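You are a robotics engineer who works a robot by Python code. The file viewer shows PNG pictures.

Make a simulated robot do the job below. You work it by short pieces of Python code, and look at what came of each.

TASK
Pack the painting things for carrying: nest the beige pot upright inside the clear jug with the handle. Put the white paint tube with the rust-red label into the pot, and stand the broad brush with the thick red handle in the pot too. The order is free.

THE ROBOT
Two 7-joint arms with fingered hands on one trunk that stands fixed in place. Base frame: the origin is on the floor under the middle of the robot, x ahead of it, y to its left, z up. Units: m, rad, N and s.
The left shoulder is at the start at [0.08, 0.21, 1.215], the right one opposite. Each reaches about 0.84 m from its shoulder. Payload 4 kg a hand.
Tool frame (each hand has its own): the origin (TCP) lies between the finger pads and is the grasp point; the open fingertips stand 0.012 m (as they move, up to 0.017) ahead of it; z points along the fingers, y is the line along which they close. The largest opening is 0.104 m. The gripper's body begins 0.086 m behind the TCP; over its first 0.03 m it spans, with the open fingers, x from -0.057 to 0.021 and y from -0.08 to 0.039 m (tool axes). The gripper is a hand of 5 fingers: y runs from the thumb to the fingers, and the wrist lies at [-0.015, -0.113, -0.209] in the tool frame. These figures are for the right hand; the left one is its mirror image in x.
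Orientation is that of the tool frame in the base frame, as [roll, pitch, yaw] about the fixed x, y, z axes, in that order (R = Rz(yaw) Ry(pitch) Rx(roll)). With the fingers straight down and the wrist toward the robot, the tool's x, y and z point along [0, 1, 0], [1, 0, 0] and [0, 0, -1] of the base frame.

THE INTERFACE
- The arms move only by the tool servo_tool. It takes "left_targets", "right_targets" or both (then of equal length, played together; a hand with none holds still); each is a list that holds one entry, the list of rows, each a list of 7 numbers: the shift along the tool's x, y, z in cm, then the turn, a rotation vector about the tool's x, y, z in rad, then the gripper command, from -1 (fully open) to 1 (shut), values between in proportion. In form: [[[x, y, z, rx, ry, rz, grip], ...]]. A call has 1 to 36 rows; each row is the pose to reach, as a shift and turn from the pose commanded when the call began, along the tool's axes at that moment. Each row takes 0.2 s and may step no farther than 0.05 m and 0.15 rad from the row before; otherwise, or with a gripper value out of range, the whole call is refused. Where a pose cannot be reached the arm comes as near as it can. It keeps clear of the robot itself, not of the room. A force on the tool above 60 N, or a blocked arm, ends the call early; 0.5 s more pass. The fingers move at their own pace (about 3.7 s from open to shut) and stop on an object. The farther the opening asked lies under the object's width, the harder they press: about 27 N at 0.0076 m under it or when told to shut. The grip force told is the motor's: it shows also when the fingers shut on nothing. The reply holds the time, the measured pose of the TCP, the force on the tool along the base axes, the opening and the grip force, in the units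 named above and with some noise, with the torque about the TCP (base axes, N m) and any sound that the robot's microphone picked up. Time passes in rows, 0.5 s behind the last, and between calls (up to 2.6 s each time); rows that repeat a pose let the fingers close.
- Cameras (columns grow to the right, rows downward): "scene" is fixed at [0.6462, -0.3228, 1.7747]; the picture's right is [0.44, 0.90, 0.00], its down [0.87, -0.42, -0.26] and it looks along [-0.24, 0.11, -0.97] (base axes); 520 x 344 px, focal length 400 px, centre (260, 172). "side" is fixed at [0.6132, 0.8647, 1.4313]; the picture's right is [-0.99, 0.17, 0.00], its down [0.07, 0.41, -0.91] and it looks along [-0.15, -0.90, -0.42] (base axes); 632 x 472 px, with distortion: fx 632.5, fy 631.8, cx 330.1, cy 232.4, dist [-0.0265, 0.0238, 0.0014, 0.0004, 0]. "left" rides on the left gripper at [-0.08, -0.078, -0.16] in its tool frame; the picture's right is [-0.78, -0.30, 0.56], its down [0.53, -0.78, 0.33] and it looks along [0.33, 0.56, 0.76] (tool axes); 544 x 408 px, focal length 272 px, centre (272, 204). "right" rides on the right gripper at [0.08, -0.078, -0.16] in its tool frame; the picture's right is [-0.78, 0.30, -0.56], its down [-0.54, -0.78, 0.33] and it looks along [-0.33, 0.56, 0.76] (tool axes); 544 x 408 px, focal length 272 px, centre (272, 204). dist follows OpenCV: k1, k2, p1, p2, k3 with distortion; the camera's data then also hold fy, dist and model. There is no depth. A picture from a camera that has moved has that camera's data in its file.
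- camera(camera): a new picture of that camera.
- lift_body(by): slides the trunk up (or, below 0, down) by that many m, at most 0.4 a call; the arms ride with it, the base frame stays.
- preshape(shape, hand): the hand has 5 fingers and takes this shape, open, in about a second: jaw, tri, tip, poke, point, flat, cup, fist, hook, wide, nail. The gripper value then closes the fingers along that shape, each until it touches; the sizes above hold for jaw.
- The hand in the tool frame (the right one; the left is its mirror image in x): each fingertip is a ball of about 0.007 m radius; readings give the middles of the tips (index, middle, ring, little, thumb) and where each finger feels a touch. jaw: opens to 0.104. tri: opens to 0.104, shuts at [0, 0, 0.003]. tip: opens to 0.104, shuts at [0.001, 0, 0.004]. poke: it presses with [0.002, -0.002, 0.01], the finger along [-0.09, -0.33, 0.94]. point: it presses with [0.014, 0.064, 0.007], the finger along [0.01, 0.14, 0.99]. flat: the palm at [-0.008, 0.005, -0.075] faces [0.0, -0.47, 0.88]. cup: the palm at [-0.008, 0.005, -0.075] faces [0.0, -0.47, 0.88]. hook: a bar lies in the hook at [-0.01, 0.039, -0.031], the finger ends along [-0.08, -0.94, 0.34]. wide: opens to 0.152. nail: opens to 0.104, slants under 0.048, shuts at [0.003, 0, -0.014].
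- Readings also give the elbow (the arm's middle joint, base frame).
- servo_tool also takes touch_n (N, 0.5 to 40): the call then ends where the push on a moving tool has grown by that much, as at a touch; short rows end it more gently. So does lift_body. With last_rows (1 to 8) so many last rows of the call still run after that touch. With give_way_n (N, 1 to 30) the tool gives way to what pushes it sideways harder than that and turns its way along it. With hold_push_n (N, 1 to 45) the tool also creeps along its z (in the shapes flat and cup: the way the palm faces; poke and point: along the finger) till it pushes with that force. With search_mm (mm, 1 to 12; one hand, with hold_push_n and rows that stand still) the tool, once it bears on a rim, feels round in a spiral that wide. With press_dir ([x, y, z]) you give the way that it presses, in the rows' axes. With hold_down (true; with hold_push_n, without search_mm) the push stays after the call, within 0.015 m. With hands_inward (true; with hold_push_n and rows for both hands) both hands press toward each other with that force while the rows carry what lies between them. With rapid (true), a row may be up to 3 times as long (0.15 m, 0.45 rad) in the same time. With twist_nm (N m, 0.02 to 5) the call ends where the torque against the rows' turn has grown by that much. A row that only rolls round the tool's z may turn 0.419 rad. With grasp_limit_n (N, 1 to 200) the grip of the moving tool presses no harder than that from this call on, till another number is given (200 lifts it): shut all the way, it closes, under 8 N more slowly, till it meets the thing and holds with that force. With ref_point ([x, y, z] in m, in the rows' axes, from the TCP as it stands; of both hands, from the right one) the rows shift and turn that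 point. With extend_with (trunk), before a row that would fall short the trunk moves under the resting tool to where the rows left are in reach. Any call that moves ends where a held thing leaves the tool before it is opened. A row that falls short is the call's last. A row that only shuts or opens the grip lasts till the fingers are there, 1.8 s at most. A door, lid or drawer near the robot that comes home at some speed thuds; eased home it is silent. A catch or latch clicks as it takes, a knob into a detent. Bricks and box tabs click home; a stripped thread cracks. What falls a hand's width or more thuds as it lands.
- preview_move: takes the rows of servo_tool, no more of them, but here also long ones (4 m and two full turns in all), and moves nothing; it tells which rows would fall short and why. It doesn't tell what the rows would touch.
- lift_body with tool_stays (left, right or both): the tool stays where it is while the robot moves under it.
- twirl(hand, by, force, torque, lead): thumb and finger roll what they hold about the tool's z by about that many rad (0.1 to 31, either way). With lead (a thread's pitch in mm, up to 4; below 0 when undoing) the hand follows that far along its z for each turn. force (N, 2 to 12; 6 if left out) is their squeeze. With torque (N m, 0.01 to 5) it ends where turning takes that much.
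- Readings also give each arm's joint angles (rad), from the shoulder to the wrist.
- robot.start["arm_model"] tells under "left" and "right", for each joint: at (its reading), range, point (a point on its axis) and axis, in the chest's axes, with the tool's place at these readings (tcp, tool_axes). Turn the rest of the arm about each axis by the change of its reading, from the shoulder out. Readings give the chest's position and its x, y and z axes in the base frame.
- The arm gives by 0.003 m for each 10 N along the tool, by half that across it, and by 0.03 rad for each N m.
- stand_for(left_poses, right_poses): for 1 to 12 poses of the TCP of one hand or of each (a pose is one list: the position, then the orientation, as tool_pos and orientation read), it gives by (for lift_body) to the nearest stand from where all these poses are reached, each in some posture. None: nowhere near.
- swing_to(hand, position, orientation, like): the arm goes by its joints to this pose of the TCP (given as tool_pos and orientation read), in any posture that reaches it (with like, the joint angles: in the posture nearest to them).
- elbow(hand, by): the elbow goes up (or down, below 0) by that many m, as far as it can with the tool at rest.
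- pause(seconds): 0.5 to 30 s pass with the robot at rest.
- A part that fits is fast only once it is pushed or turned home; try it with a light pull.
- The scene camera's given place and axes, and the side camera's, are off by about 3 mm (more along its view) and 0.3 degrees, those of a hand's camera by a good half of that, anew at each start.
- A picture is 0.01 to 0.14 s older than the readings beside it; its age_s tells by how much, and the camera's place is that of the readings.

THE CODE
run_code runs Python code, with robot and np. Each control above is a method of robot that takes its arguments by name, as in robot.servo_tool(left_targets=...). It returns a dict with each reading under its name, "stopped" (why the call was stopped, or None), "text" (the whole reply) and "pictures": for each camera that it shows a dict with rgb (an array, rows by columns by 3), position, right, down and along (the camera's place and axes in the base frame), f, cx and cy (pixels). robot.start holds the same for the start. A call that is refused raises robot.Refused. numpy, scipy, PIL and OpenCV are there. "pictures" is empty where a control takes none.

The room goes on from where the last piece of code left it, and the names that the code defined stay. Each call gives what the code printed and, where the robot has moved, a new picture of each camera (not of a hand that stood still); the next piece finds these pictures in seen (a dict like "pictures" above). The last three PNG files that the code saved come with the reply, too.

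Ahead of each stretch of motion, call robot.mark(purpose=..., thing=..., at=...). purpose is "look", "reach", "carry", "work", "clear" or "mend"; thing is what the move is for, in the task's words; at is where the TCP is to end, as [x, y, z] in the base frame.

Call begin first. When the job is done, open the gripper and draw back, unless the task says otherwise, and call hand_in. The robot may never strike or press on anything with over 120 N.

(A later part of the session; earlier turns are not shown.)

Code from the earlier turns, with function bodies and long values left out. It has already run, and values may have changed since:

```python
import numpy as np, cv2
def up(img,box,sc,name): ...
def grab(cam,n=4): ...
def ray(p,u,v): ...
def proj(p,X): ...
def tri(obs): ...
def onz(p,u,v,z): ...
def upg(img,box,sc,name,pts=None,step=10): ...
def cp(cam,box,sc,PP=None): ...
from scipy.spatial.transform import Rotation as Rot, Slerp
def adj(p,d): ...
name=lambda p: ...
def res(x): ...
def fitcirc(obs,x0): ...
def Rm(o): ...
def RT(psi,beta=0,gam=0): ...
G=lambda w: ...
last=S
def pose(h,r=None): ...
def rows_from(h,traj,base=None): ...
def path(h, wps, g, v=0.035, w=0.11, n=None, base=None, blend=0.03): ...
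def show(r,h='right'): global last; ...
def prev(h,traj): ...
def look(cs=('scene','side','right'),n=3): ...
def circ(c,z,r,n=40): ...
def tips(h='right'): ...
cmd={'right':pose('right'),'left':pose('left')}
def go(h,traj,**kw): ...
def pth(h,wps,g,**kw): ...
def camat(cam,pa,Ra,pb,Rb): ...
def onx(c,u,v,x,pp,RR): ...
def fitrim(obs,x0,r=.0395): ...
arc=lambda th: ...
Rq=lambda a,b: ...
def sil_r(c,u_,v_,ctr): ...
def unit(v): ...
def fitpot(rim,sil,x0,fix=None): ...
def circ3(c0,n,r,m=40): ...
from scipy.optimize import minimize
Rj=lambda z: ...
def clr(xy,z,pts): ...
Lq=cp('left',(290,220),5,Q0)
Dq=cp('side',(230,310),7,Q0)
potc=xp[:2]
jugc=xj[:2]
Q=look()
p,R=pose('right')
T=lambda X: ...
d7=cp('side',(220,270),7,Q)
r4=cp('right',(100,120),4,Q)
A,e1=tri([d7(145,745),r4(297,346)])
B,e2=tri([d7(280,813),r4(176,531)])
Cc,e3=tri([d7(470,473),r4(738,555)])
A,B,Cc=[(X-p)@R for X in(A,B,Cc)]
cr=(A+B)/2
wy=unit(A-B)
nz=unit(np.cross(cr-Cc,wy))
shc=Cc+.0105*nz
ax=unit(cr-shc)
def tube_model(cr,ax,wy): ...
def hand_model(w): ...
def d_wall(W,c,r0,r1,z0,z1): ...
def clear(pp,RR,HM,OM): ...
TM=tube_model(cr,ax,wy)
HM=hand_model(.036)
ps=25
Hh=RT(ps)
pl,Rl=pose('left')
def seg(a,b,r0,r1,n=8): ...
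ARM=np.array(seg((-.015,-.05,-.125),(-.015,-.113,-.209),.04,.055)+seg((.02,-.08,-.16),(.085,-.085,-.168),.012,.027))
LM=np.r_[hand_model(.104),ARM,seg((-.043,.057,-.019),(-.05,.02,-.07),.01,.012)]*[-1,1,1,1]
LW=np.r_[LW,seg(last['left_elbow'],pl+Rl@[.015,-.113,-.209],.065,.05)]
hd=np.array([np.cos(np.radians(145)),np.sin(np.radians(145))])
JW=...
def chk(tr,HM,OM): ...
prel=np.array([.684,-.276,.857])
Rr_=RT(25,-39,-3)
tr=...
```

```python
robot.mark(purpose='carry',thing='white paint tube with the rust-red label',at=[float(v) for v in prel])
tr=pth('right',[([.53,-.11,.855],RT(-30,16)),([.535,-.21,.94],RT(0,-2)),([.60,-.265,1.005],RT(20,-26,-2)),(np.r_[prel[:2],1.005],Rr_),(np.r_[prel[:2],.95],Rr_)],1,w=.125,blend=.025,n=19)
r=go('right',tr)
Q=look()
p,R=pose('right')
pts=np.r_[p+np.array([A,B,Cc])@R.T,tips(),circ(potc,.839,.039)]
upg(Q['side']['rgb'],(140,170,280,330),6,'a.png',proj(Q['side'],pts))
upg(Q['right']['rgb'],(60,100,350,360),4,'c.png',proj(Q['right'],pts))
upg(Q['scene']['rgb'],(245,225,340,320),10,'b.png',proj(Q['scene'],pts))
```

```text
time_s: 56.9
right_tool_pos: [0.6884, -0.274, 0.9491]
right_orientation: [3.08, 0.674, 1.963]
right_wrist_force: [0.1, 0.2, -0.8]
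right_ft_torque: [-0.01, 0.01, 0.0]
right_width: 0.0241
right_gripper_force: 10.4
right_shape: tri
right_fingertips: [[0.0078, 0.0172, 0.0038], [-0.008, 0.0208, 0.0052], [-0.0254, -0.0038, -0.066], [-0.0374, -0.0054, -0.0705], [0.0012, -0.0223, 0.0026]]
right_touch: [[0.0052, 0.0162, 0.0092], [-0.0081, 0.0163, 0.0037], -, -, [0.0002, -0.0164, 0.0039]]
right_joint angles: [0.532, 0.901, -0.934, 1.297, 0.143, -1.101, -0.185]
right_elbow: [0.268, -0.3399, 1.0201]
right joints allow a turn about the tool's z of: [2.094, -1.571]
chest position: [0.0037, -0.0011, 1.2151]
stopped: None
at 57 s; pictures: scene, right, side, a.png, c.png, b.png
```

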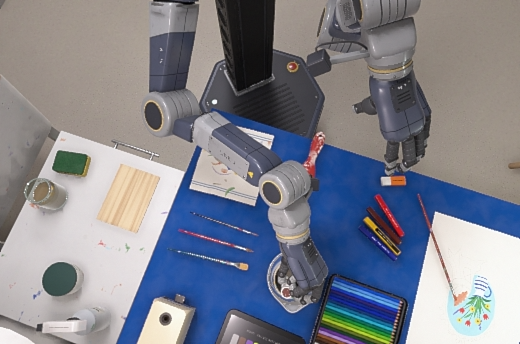

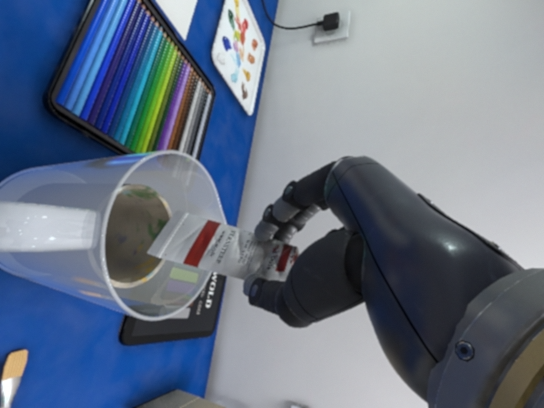

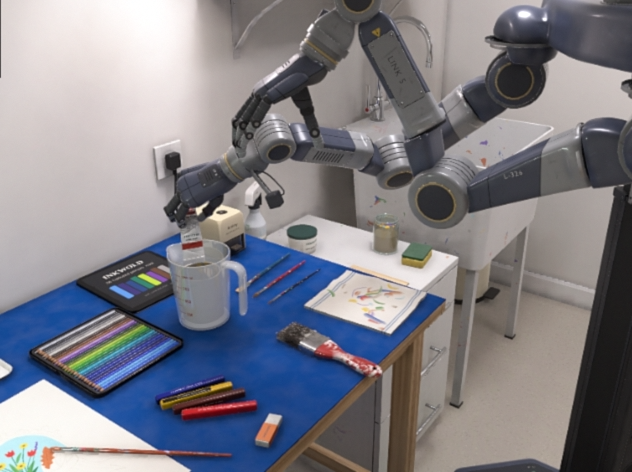

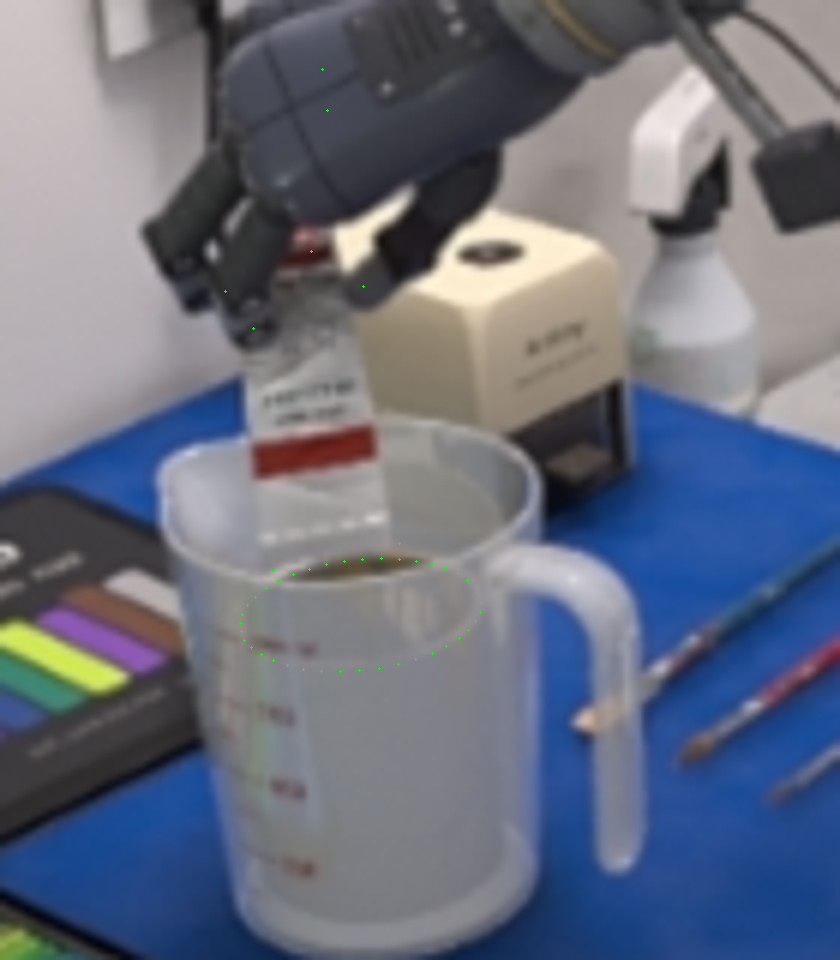

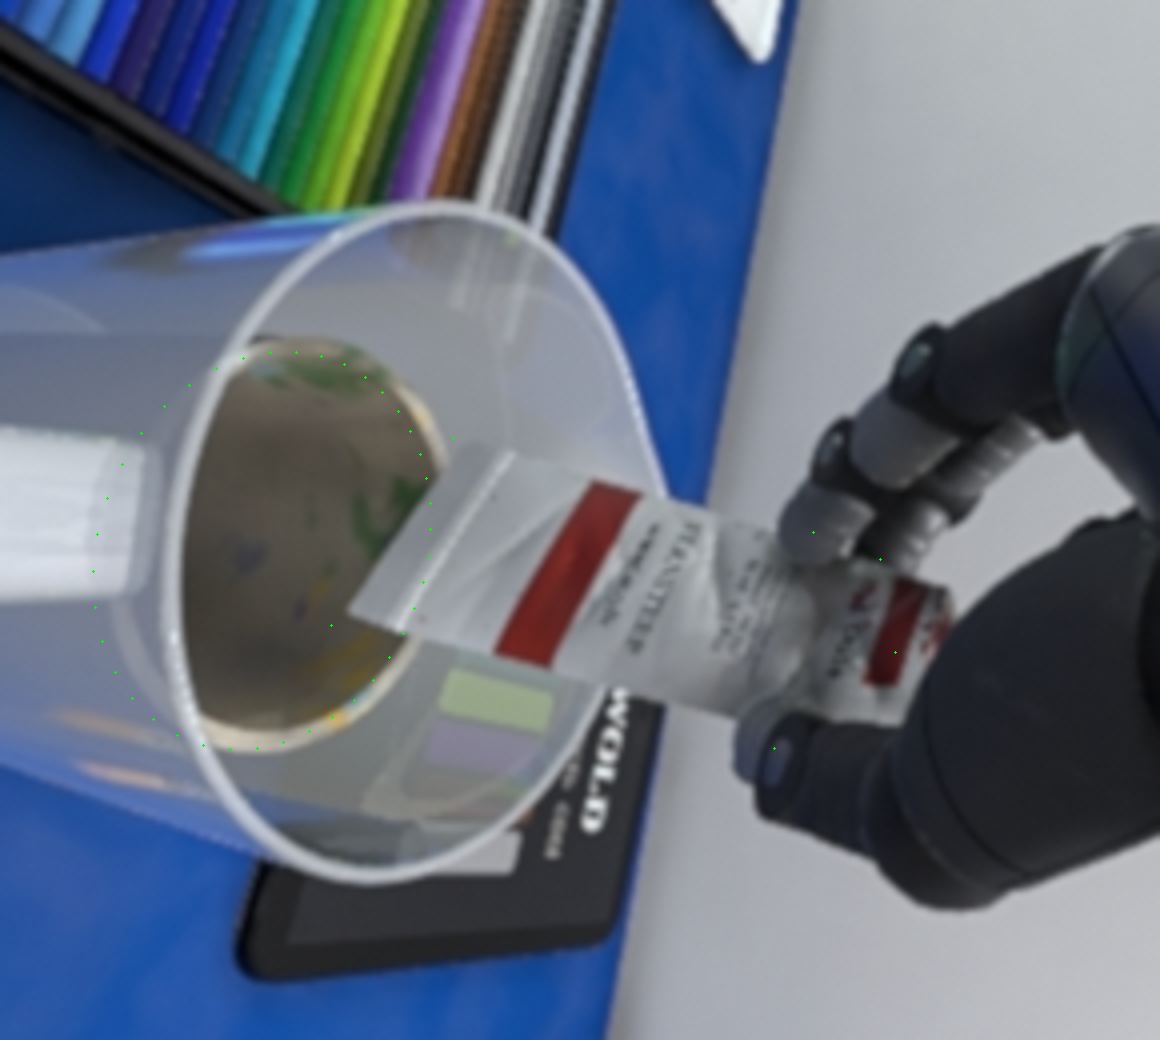

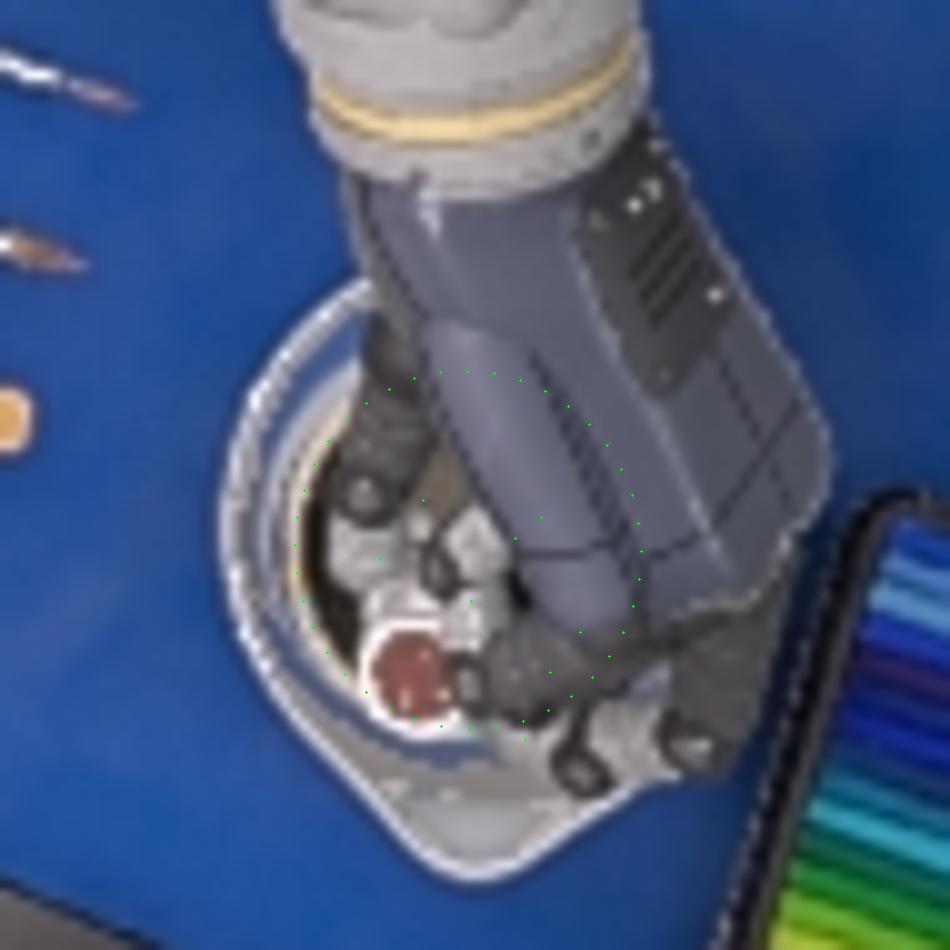

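```python
cmd['right']=pose('right')
Rr_=RT(25,-37.5,-3);prel=np.array([.6845,-.2755,.856])
r=go('right',pth('right',[(prel+[0,0,.07],Rr_),(prel+[0,0,.016],Rr_)],1,n=7,blend=.01))
if not r['stopped']:
    r=go('right',pth('right',[(prel,Rr_)],1,n=3),touch_n=2.5)
Q=look()
p,R=pose('right')
upg(Q['side']['rgb'],(140,190,280,340),6,'a.png')
upg(Q['right']['rgb'],(100,100,390,360),4,'c.png')
upg(Q['scene']['rgb'],(245,225,340,320),10,'b.png')
```

```text
time_s: 58.6
right_tool_pos: [0.6822, -0.2773, 0.8742]
right_orientation: [3.086, 0.655, 1.974]
right_wrist_force: [-0.4, -0.6, 0.1]
right_ft_torque: [-0.02, 0.04, -0.04]
right_width: 0.0242
right_gripper_force: 10.1
right_shape: tri
right_fingertips: [[0.0078, 0.0172, 0.0038], [-0.008, 0.0208, 0.0052], [-0.0254, -0.0038, -0.066], [-0.0374, -0.0054, -0.0705], [0.0003, -0.0219, 0.003]]
right_touch: [[0.005, 0.0152, 0.0093], [-0.0083, 0.0158, 0.0041], -, -, [-0.0008, -0.0177, 0.0052]]
right_joint angles: [0.555, 0.784, -0.981, 1.203, 0.068, -0.922, -0.143]
right_elbow: [0.2411, -0.3303, 0.9968]
right joints allow a turn about the tool's z of: [1.92, -1.571]
chest position: [0.0041, -0.001, 1.2162]
stopped: None
time_s: 59.8
right_tool_pos: [0.6823, -0.2775, 0.856]
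right_orientation: [3.083, 0.655, 1.972]
right_wrist_force: [-0.2, 0.3, 0.0]
right_ft_torque: [-0.01, -0.01, -0.04]
right_width: 0.0243
right_gripper_force: 10.5
right_shape: tri
right_fingertips: [[0.0078, 0.0172, 0.0038], [-0.008, 0.0208, 0.0052], [-0.0254, -0.0038, -0.066], [-0.0374, -0.0054, -0.0705], [0.0003, -0.0219, 0.003]]
right_touch: [[0.0051, 0.0154, 0.009], [-0.0086, 0.0152, 0.0047], -, -, [-0.0006, -0.0169, 0.0051]]
right_joint angles: [0.548, 0.763, -0.983, 1.164, 0.044, -0.874, -0.129]
right_elbow: [0.2423, -0.3282, 0.989]
right joints allow a turn about the tool's z of: [1.745, -1.396]
chest position: [0.0041, -0.001, 1.2162]
stopped: None
at 60 s; pictures: scene, right, side, a.png, c.png, b.png
```

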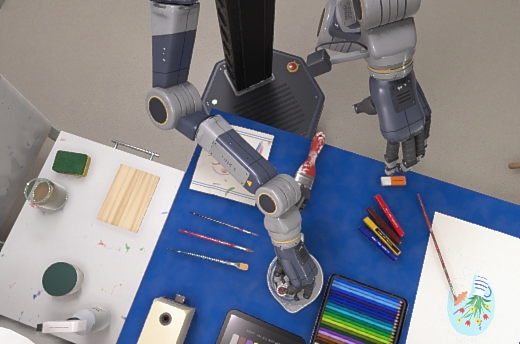

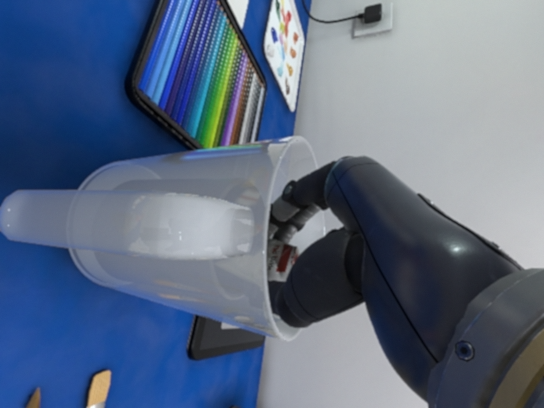

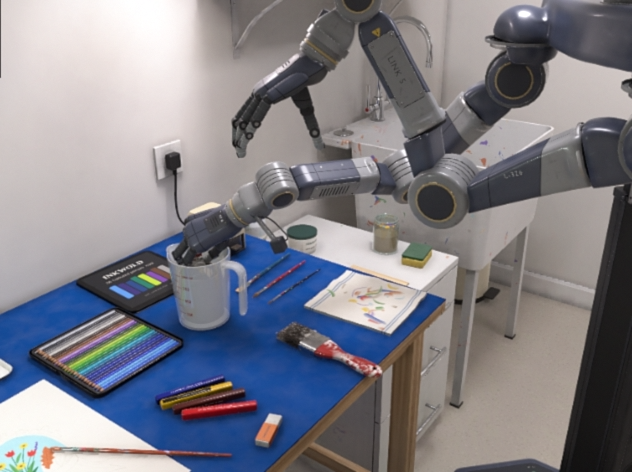

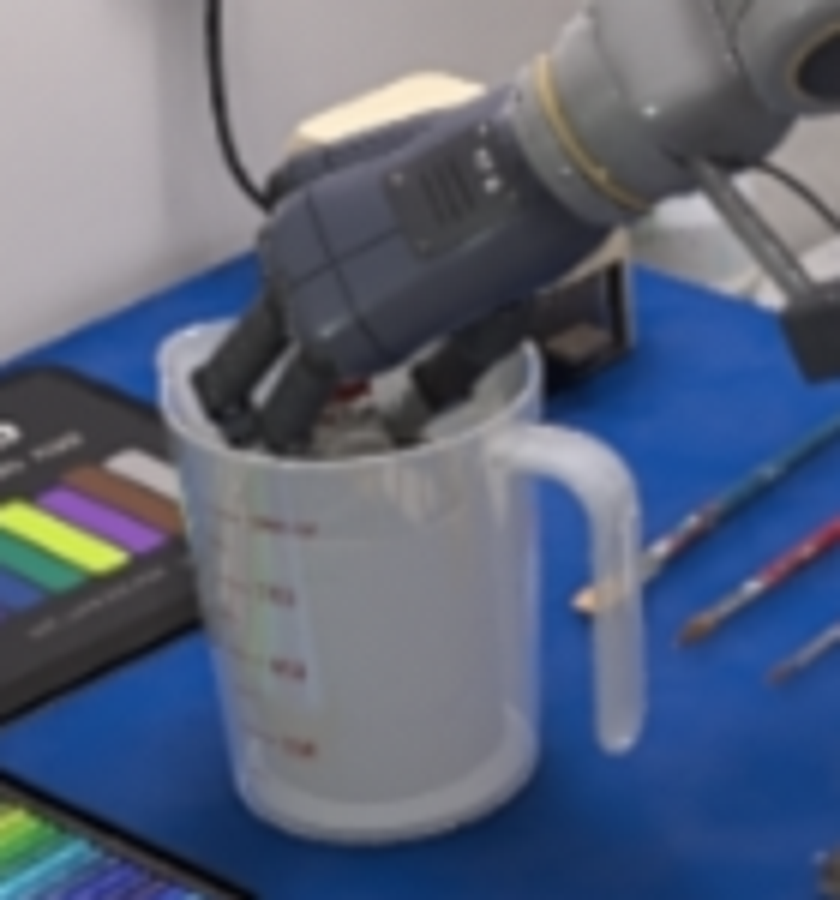

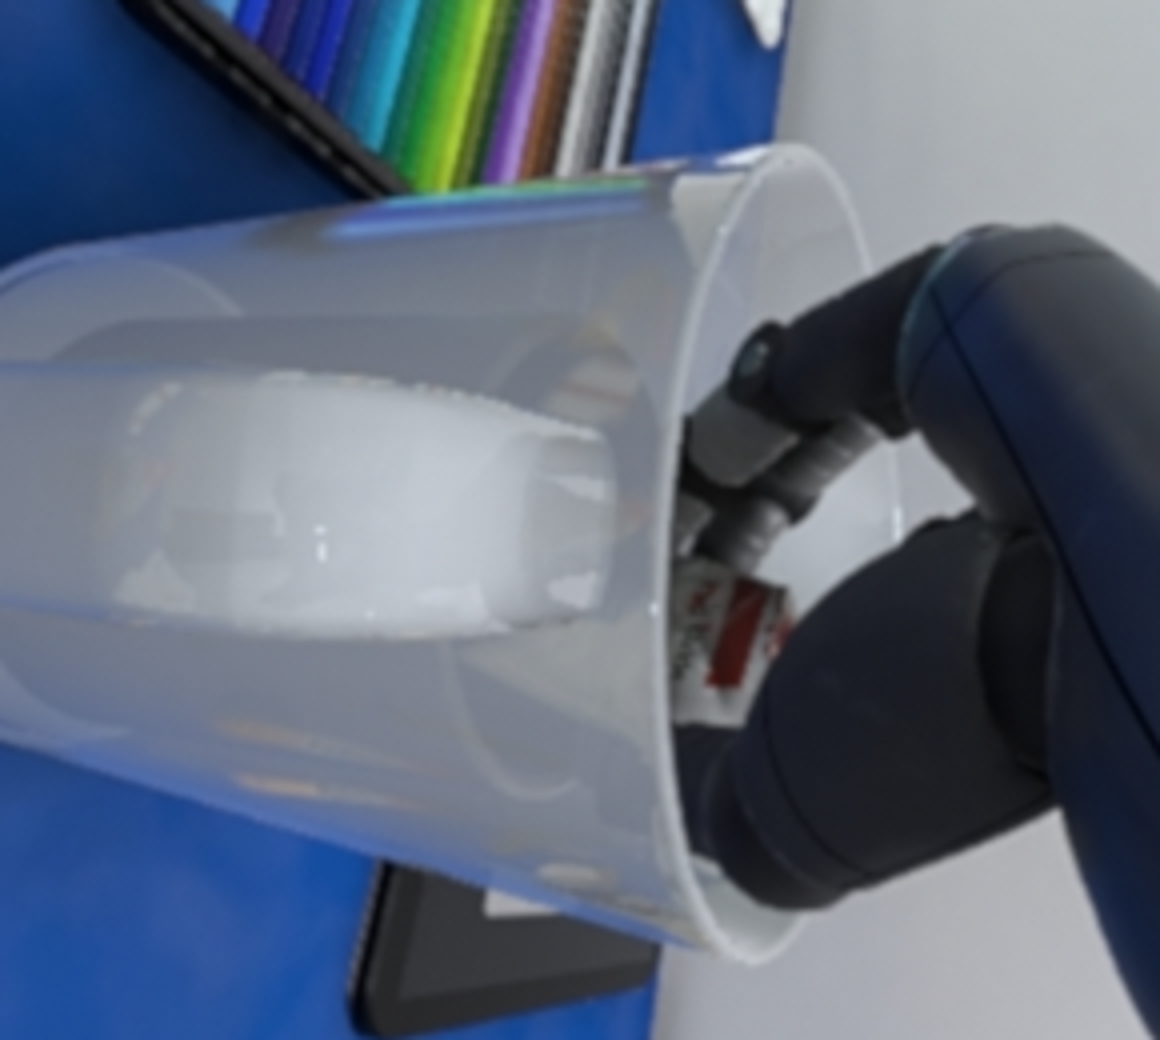

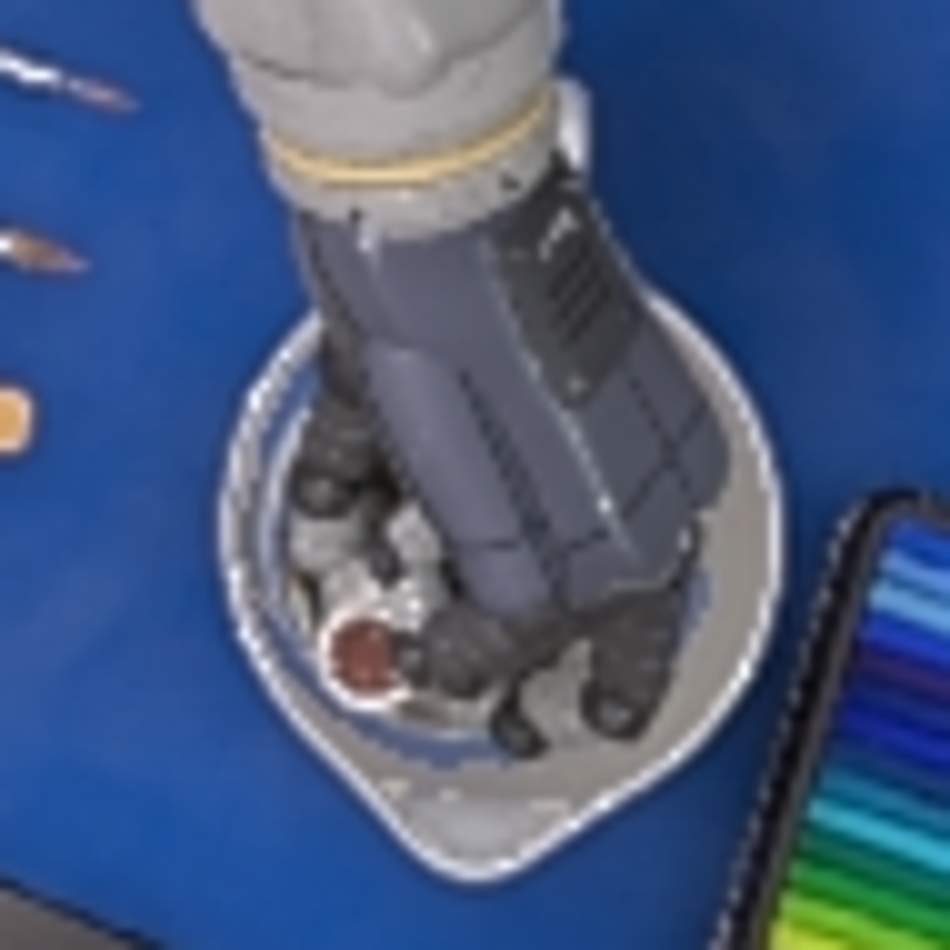

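```python
cmd['right']=pose('right');pc,Rc=cmd['right']
hend=np.array([.3684,-.0015,0]);bd=unit([.4712-.3684,-.111+.0015,0])
pb=hend+.151*bd+[0,0,.7535];psb=np.degrees(np.arctan2(bd[1],bd[0]))+90;Rb=RT(psb,8,-1.5);print(pb,psb)
up_=np.array([.678,-.266,.928])
tr1=[(pc+[.001,.001,-.001],Rc,G(.036))]*2+pth('right',[(pc+[0,.004,.025],Rc),(up_,Rc)],G(.036),n=6,blend=.008)
tr2=path('right',[([.56,-.19,.935],RT(35,-12,-2)),(pb+[0.01,-.01,.11],RT(psb,6,-1.5)),(pb+[0,0,.04],Rb)],G(.066),n=13,base=(up_,Rc))
chk(tr2,hand_model(.066),np.zeros((1,3)))
robot.mark(purpose='clear',thing='white paint tube with the rust-red label',at=[float(v) for v in up_])
r=go('right',tr1)
Qb=look()
if not r['stopped'] and 'right_touch' not in r:
    robot.mark(purpose='reach',thing='broad brush with the thick red handle',at=[float(v) for v in pb])
    r=go('right',tr2)
Q=look()
bp=np.array([[.4755,-.080,.747],[.5025,-.107,.747],[.4405,-.114,.747],[.466,-.142,.747],[.3684,-.0015,.747],[.3815,-.0116,.754],pb])
upg(Q['scene']['rgb'],(245,225,340,320),10,'b.png')
upg(Q['side']['rgb'],(150,220,400,420),5,'a.png',proj(Q['side'],tips()))
upg(Q['right']['rgb'],(50,120,390,380),4,'c.png',proj(Q['right'],np.r_[bp,tips()]))
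```

```text
[ 0.4718 -0.1116  0.7535] 43.192395888062514
[[0.11  0.108 0.107 0.096 0.091 0.093 0.101 0.105 0.104 0.104 0.112 0.121
  0.126]
 [0.031 0.031 0.032 0.035 0.045 0.045 0.048 0.063 0.068 0.071 0.067 0.066
  0.067]
 [0.173 0.174 0.176 0.178 0.18  0.175 0.161 0.143 0.124 0.101 0.072 0.051
  0.04 ]]
time_s: 62.0
right_tool_pos: [0.6778, -0.2663, 0.9289]
right_orientation: [3.085, 0.656, 1.972]
right_wrist_force: [0.0, -0.1, 0.2]
right_ft_torque: [0.0, -0.02, -0.01]
right_width: 0.0358
right_gripper_force: 0.1
right_shape: tri
right_fingertips: [[0.0094, 0.0249, 0.0044], [-0.0086, 0.025, 0.0041], [-0.0246, -0.0074, -0.0548], [-0.0355, -0.0082, -0.0626], [0.0003, -0.0257, 0.0024]]
right_joint angles: [0.548, 0.852, -0.96, 1.314, 0.126, -1.077, -0.166]
right_elbow: [0.2581, -0.338, 1.0095]
right joints allow a turn about the tool's z of: [2.094, -1.571]
chest position: [0.005, -0.002, 1.2164]
stopped: None
time_s: 65.0
right_tool_pos: [0.4718, -0.1114, 0.7953]
right_orientation: [3.114, -0.142, 2.334]
right_wrist_force: [0.9, -0.3, -0.3]
right_ft_torque: [0.02, 0.02, -0.01]
right_width: 0.0651
right_gripper_force: 0.1
right_shape: tri
right_fingertips: [[0.0087, 0.0397, 0.0046], [-0.0097, 0.0401, 0.0035], [-0.0246, -0.0074, -0.0548], [-0.0355, -0.0082, -0.0626], [0.0001, -0.0409, 0.0026]]
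right_joint angles: [0.794, 0.321, -0.944, 1.557, 0.744, -1.246, -0.578]
right_elbow: [0.1286, -0.28, 0.9242]
right joints allow a turn about the tool's z of: [2.269, -2.618]
chest position: [0.0031, -0.0012, 1.2159]
stopped: None
at 65 s; pictures: scene, right, side, b.png, a.png, c.png
```

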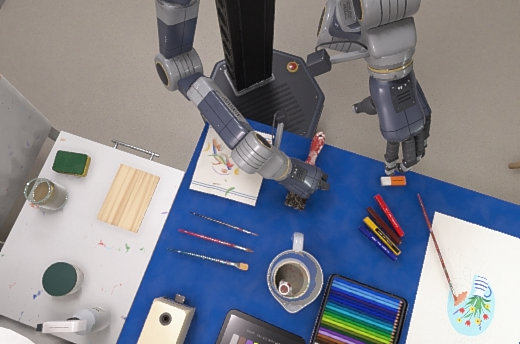

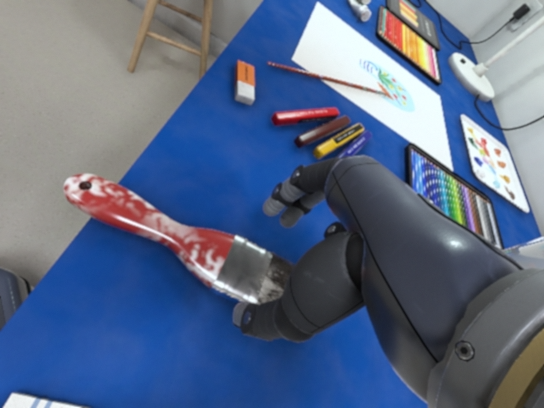

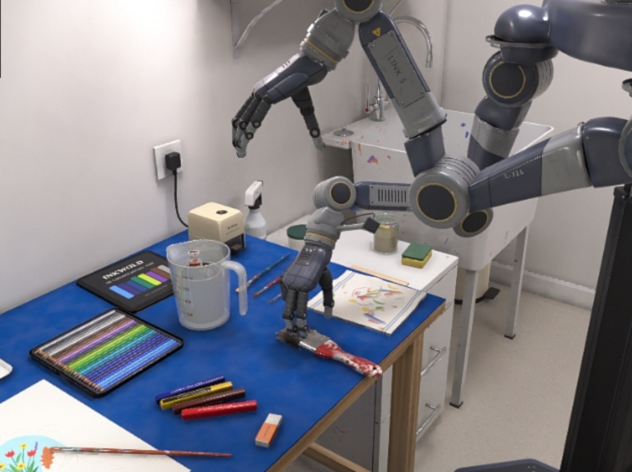

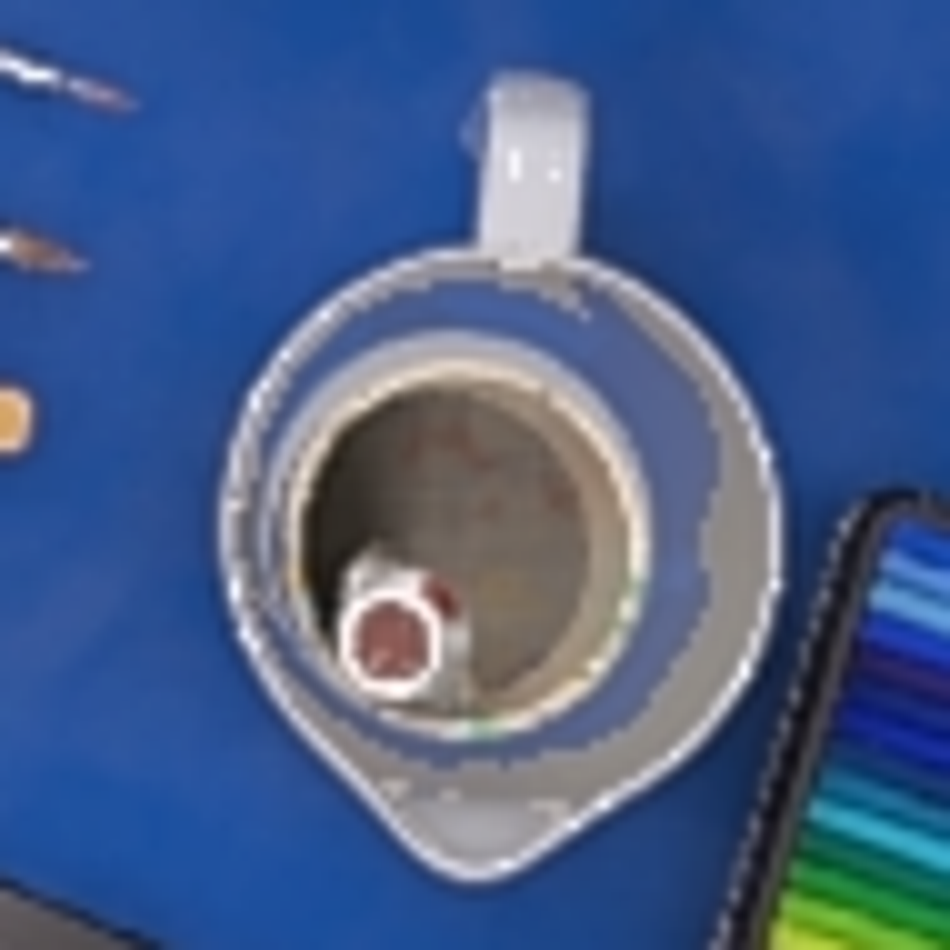

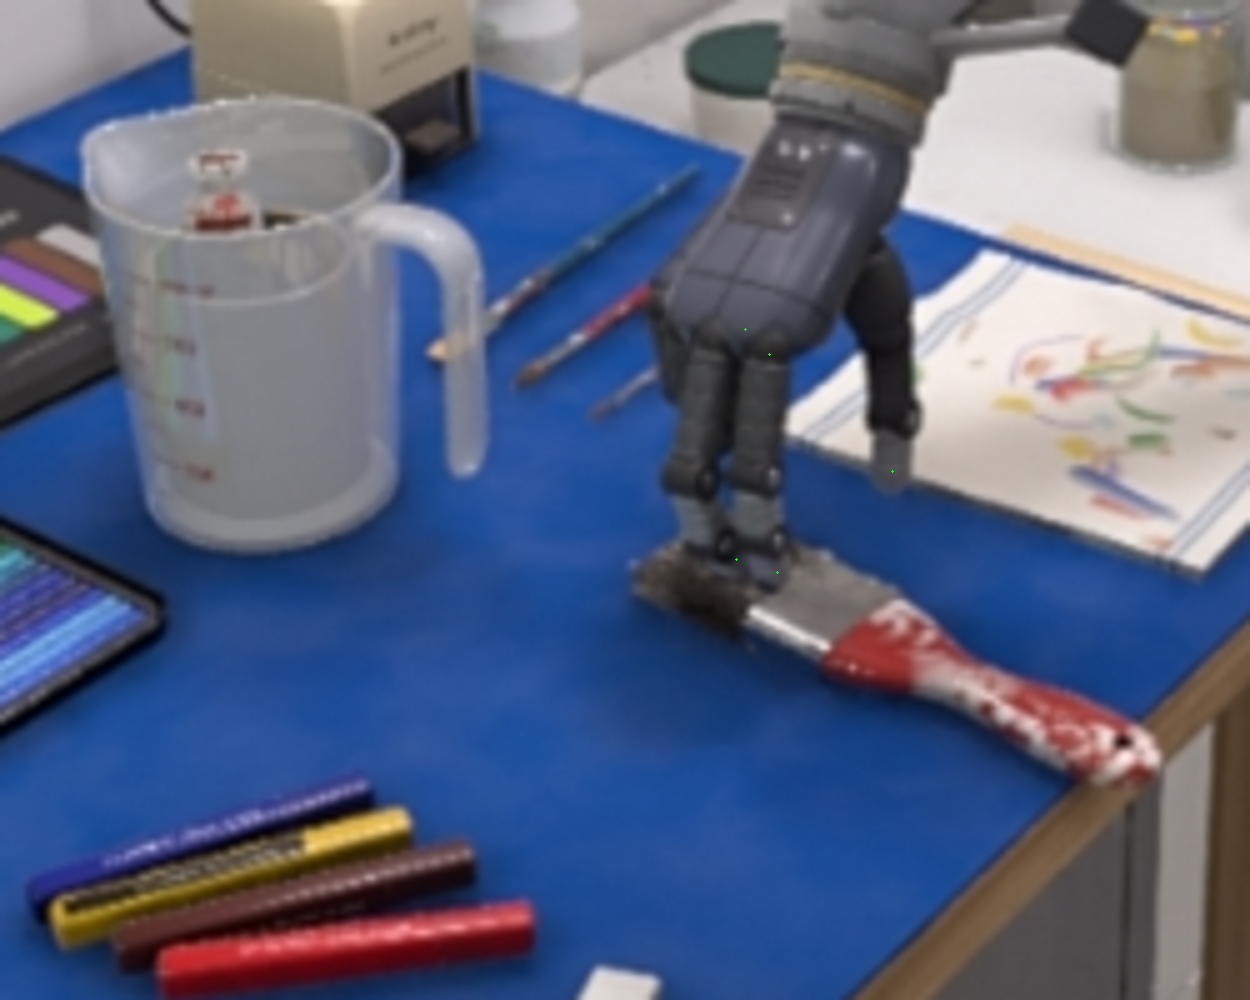

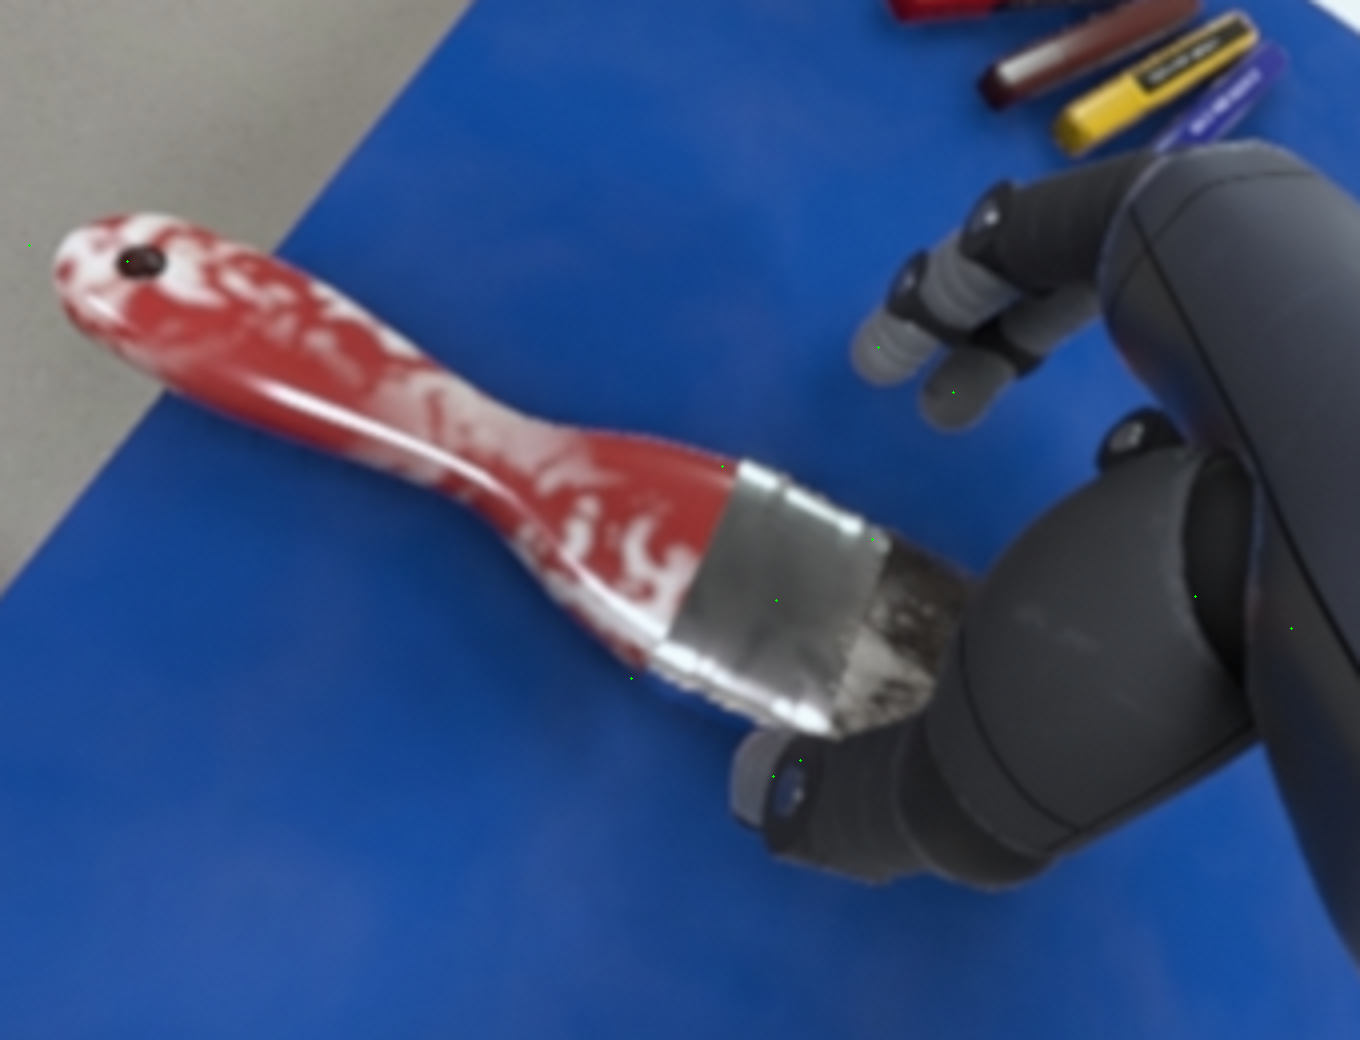

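```python
Qk=Q
c10=cp('scene',(245,225),10,Q);d5=cp('side',(150,220),5,Q);r4=cp('right',(50,120),4,Q)
cap,e_=tri([c10(390,640),d5(218,160)]);print('cap',cap,e_)
print(tri([Lq(667,905),Dq(1010,408),r4(141,262)]),tri([Lq(700,512),Dq(598,284),r4(740,468)]))
cmd['right']=pose('right')
pb=hend+.153*bd+[0,0,.7525]
r=go('right',pth('right',[(pb+[0,0,.012],Rb),(pb,Rb)],G(.062),n=7,blend=.005),touch_n=3,grasp_limit_n=20)
pc,Rc=cmd['right']
r=go('right',[(pc,Rc,1)]*6,grasp_limit_n=20)
pg0,Rg0=pose('right');print(tips())
Q=look();Qg=Q
upg(Q['side']['rgb'],(250,270,400,400),7,'a.png',proj(Q['side'],tips()))
upg(Q['right']['rgb'],(20,100,360,360),4,'c.png',proj(Q['right'],np.r_[bp,tips()]))
```

```text
cap [ 0.6873 -0.2861  0.8716] [array([0.2, 0.4]), array([ 0.5, -0.1])]
(array([ 0.3824, -0.0116,  0.7535]), [array([-0.3, -0.8]), array([-0.1, -0.1]), array([-2. , -0.1])]) (array([ 0.4756, -0.0822,  0.7529]), [array([ 0.1, -0.5]), array([ 0. , -0.2]), array([-1. , -0.6])])
time_s: 67.6
right_tool_pos: [0.4732, -0.1152, 0.7529]
right_orientation: [3.114, -0.138, 2.324]
right_wrist_force: [0.3, 0.0, -1.4]
right_ft_torque: [-0.01, -0.01, -0.05]
right_width: 0.0618
right_gripper_force: 0.1
right_shape: tri
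right_fingertips: [[0.0093, 0.0375, 0.004], [-0.0091, 0.0378, 0.0033], [-0.0246, -0.0074, -0.0548], [-0.0366, -0.0081, -0.0618], [0.0007, -0.0397, 0.0035]]
right_joint angles: [0.826, 0.286, -0.983, 1.45, 0.747, -1.133, -0.663]
right_elbow: [0.1201, -0.2769, 0.9258]
right joints allow a turn about the tool's z of: [3.491, -2.443]
chest position: [0.003, -0.0012, 1.2156]
stopped in row 7 (right hand): the force on the tool changed by as much as was asked; the commanded pose now lies on the row's line, as far along as the tool got
stopped: stopped in row 7 (right hand): the force on the tool changed by as much as was asked; the commanded pose now lies on the row's line, as far along as the tool got
time_s: 69.8
right_tool_pos: [0.4725, -0.1132, 0.7535]
right_orientation: [3.114, -0.138, 2.324]
right_wrist_force: [-0.1, 0.8, 1.2]
right_mean force: [-0.16, 0.01, 1.27]
right_ft_torque: [-0.01, 0.05, -0.03]
right_width: 0.0421
right_gripper_force: 20.0
right_shape: tri
right_fingertips: [[0.0089, 0.0286, 0.0035], [-0.0086, 0.0285, 0.0039], [-0.0246, -0.007, -0.0637], [-0.0361, -0.0068, -0.0684], [0.0006, -0.0317, 0.0041]]
right_touch: [[0.0095, 0.0246, 0.0037], [-0.0073, 0.0236, 0.0036], -, -, [-0.0007, -0.0282, 0.0045]]
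right_joint angles: [0.824, 0.286, -0.984, 1.45, 0.744, -1.133, -0.66]
right_elbow: [0.1181, -0.2733, 0.9243]
right joints allow a turn about the tool's z of: [3.491, -2.443]
chest position: [0.0029, -0.0011, 1.2156]
stopped: None
[[ 0.4871 -0.0869  0.752 ]
 [ 0.4989 -0.0995  0.7492]
 [ 0.4888 -0.1433  0.813 ]
 [ 0.497  -0.1521  0.8161]
 [ 0.4486 -0.1339  0.7487]]
at 70 s; pictures: scene, right, side, a.png, c.png
```

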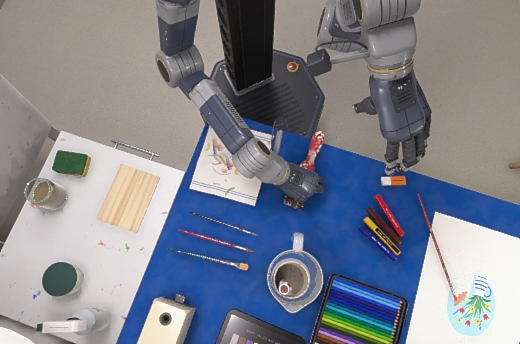

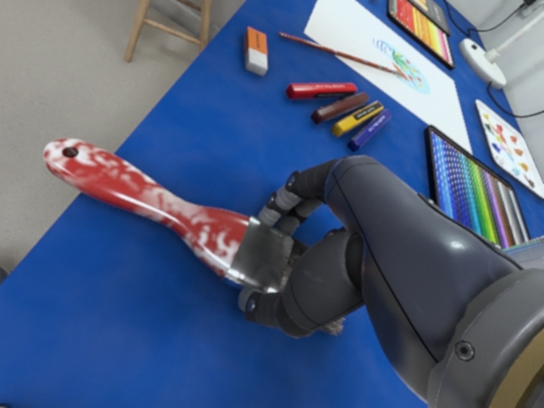

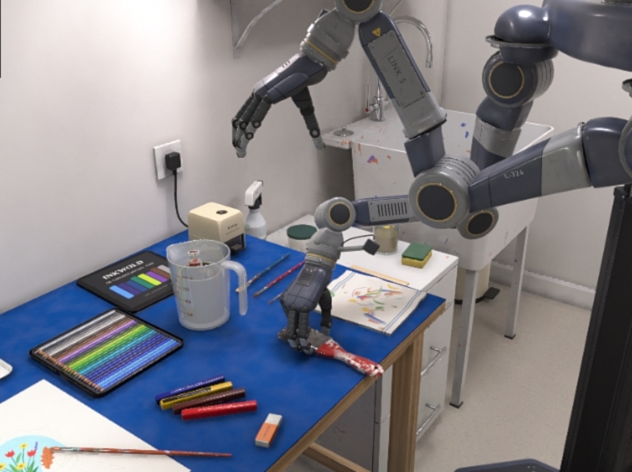

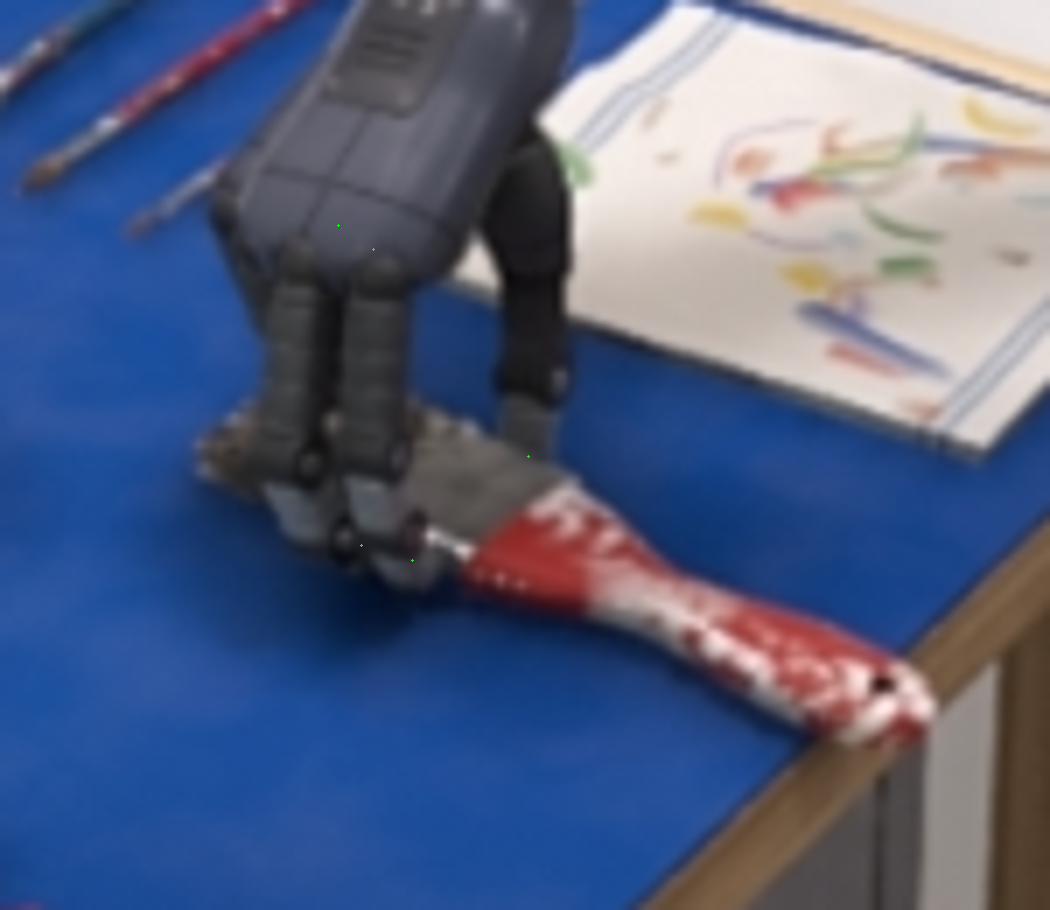

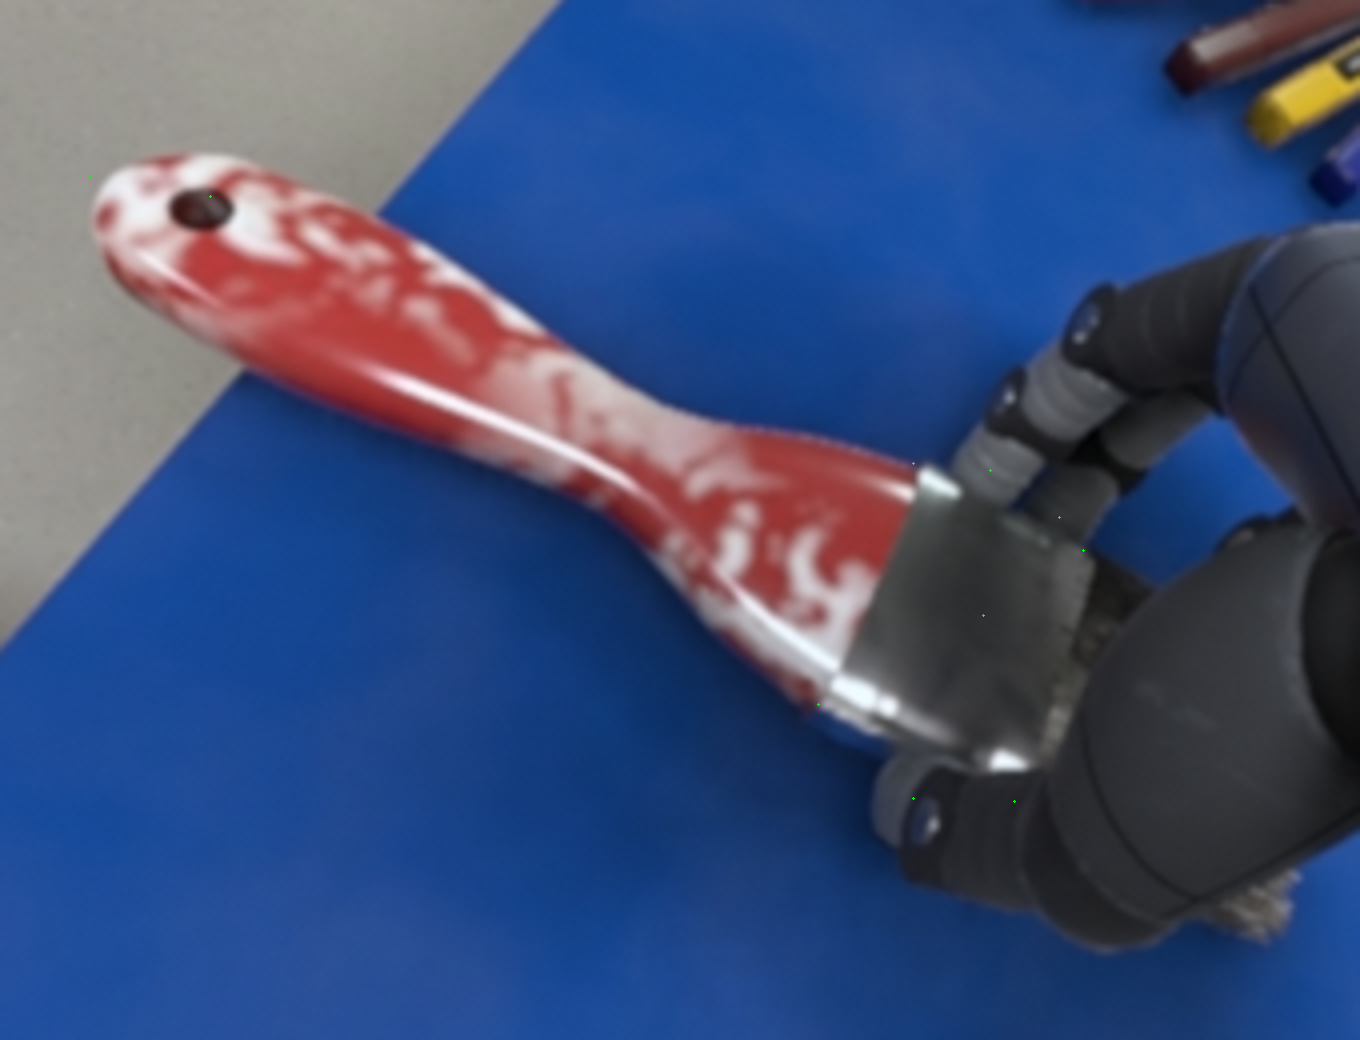

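```python
print('crimp',onz(*c10(380,548),.749)[:2]-potc,onz(*c10(470,705),.749)[:2]-potc)
he=(np.array([.3672,-.0030,.748])-pg0)@Rg0;fc=np.array([0,-.002,.0055]);bax=unit(he-fc);print(he,bax,np.degrees(np.arccos(bax[2])))
def brush_model(he,ax):
    wy=unit(np.array([0,1,0])-ax*ax[1]);nz=np.cross(ax,wy);o=[]
    ss=[0,.005,.015,.04,.075,.09,.115,.13,.225]
    for s in np.linspace(0,.225,46):
        a_=np.interp(s,ss,[.003,.009,.013,.0165,.011,.0125,.022,.025,.026]);b_=np.interp(s,[0,.005,.015,.225],[.002,.006,.008,.008])
        for t in np.linspace(0,2*np.pi,12,endpoint=False):o.append(he-s*ax+a_*np.clip(1.2*np.cos(t),-1,1)*wy+b_*np.clip(1.2*np.sin(t),-1,1)*nz)
    return np.array(o)
BM=brush_model(he,bax);HB=hand_model(.058)
ps=33;Hh=RT(ps);Rk=RT(ps,-71,0)
pk=np.r_[potc,.749]+.020*Hh[:,0]-Rk@he;print(pk,clear(pk,Rk,HB,BM),'to cap',np.min(np.linalg.norm(pk+BM@Rk.T-cap,axis=1))-.012)
tr=pth('right',[([.476,-.122,.81],Rb),([.50,-.20,.95],RT(40,-12)),([.59,-.28,1.055],RT(36,-46)),(np.r_[pk[:2],1.068],Rk),(np.r_[pk[:2],1.015],Rk)],1,w=.125,blend=.025)
print(len(tr))
for dr in(0,25):
    M=Rot.from_euler('y',-dr,degrees=True).as_matrix();chk(tr,HB,BM@M.T)
print(robot.preview_move(right_targets=[rows_from('right',tr+[(pk,Rk,1)],cmd['right'])])['text'])
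```

```text
crimp [-0.0066 -0.0135] [ 0.0362 -0.0105]
[ 0.1502 -0.0022  0.0264] [ 0.9905 -0.0011  0.1376] 82.09208256474736
[ 0.6818 -0.2621  0.8996] (np.float64(0.006193427522485967), np.float64(0.04208255545708794), np.float64(0.010838459840995929), np.float64(0.025628964102353408), np.float64(-0.00038675458269910035)) to cap 0.003981787979274971
19
[[0.148 0.137 0.124 0.116 0.112 0.108 0.106 0.107 0.099 0.087 0.076 0.068
  0.062 0.061 0.069 0.053 0.048 0.054 0.058]
 [0.058 0.055 0.047 0.036 0.032 0.047 0.073 0.084 0.094 0.101 0.088 0.074
  0.059 0.045 0.032 0.039 0.037 0.027 0.026]
 [0.009 0.031 0.06  0.08  0.099 0.118 0.136 0.15  0.156 0.163 0.171 0.18
  0.184 0.18  0.177 0.174 0.156 0.135 0.124]]
[[ 0.148  0.137  0.124  0.116  0.112  0.108  0.106  0.107  0.099  0.087
   0.076  0.068  0.062  0.061  0.069  0.053  0.048  0.054  0.058]
 [ 0.06   0.057  0.051  0.043  0.051  0.07   0.074  0.084  0.086  0.066
   0.049  0.047  0.031  0.021  0.031  0.034  0.016  0.001  0.003]
 [-0.049 -0.028  0.001  0.022  0.042  0.063  0.083  0.099  0.11   0.122
   0.136  0.151  0.163  0.167  0.171  0.175  0.16   0.138  0.127]]
every row is in reach
right fingertips at the last pose, as now bent (base frame): [[0.706, -0.246, 0.89], [0.709, -0.251, 0.906], [0.648, -0.22, 0.944], [0.646, -0.219, 0.956], [0.656, -0.28, 0.899]]
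at 70 s; pictures: scene, side
```

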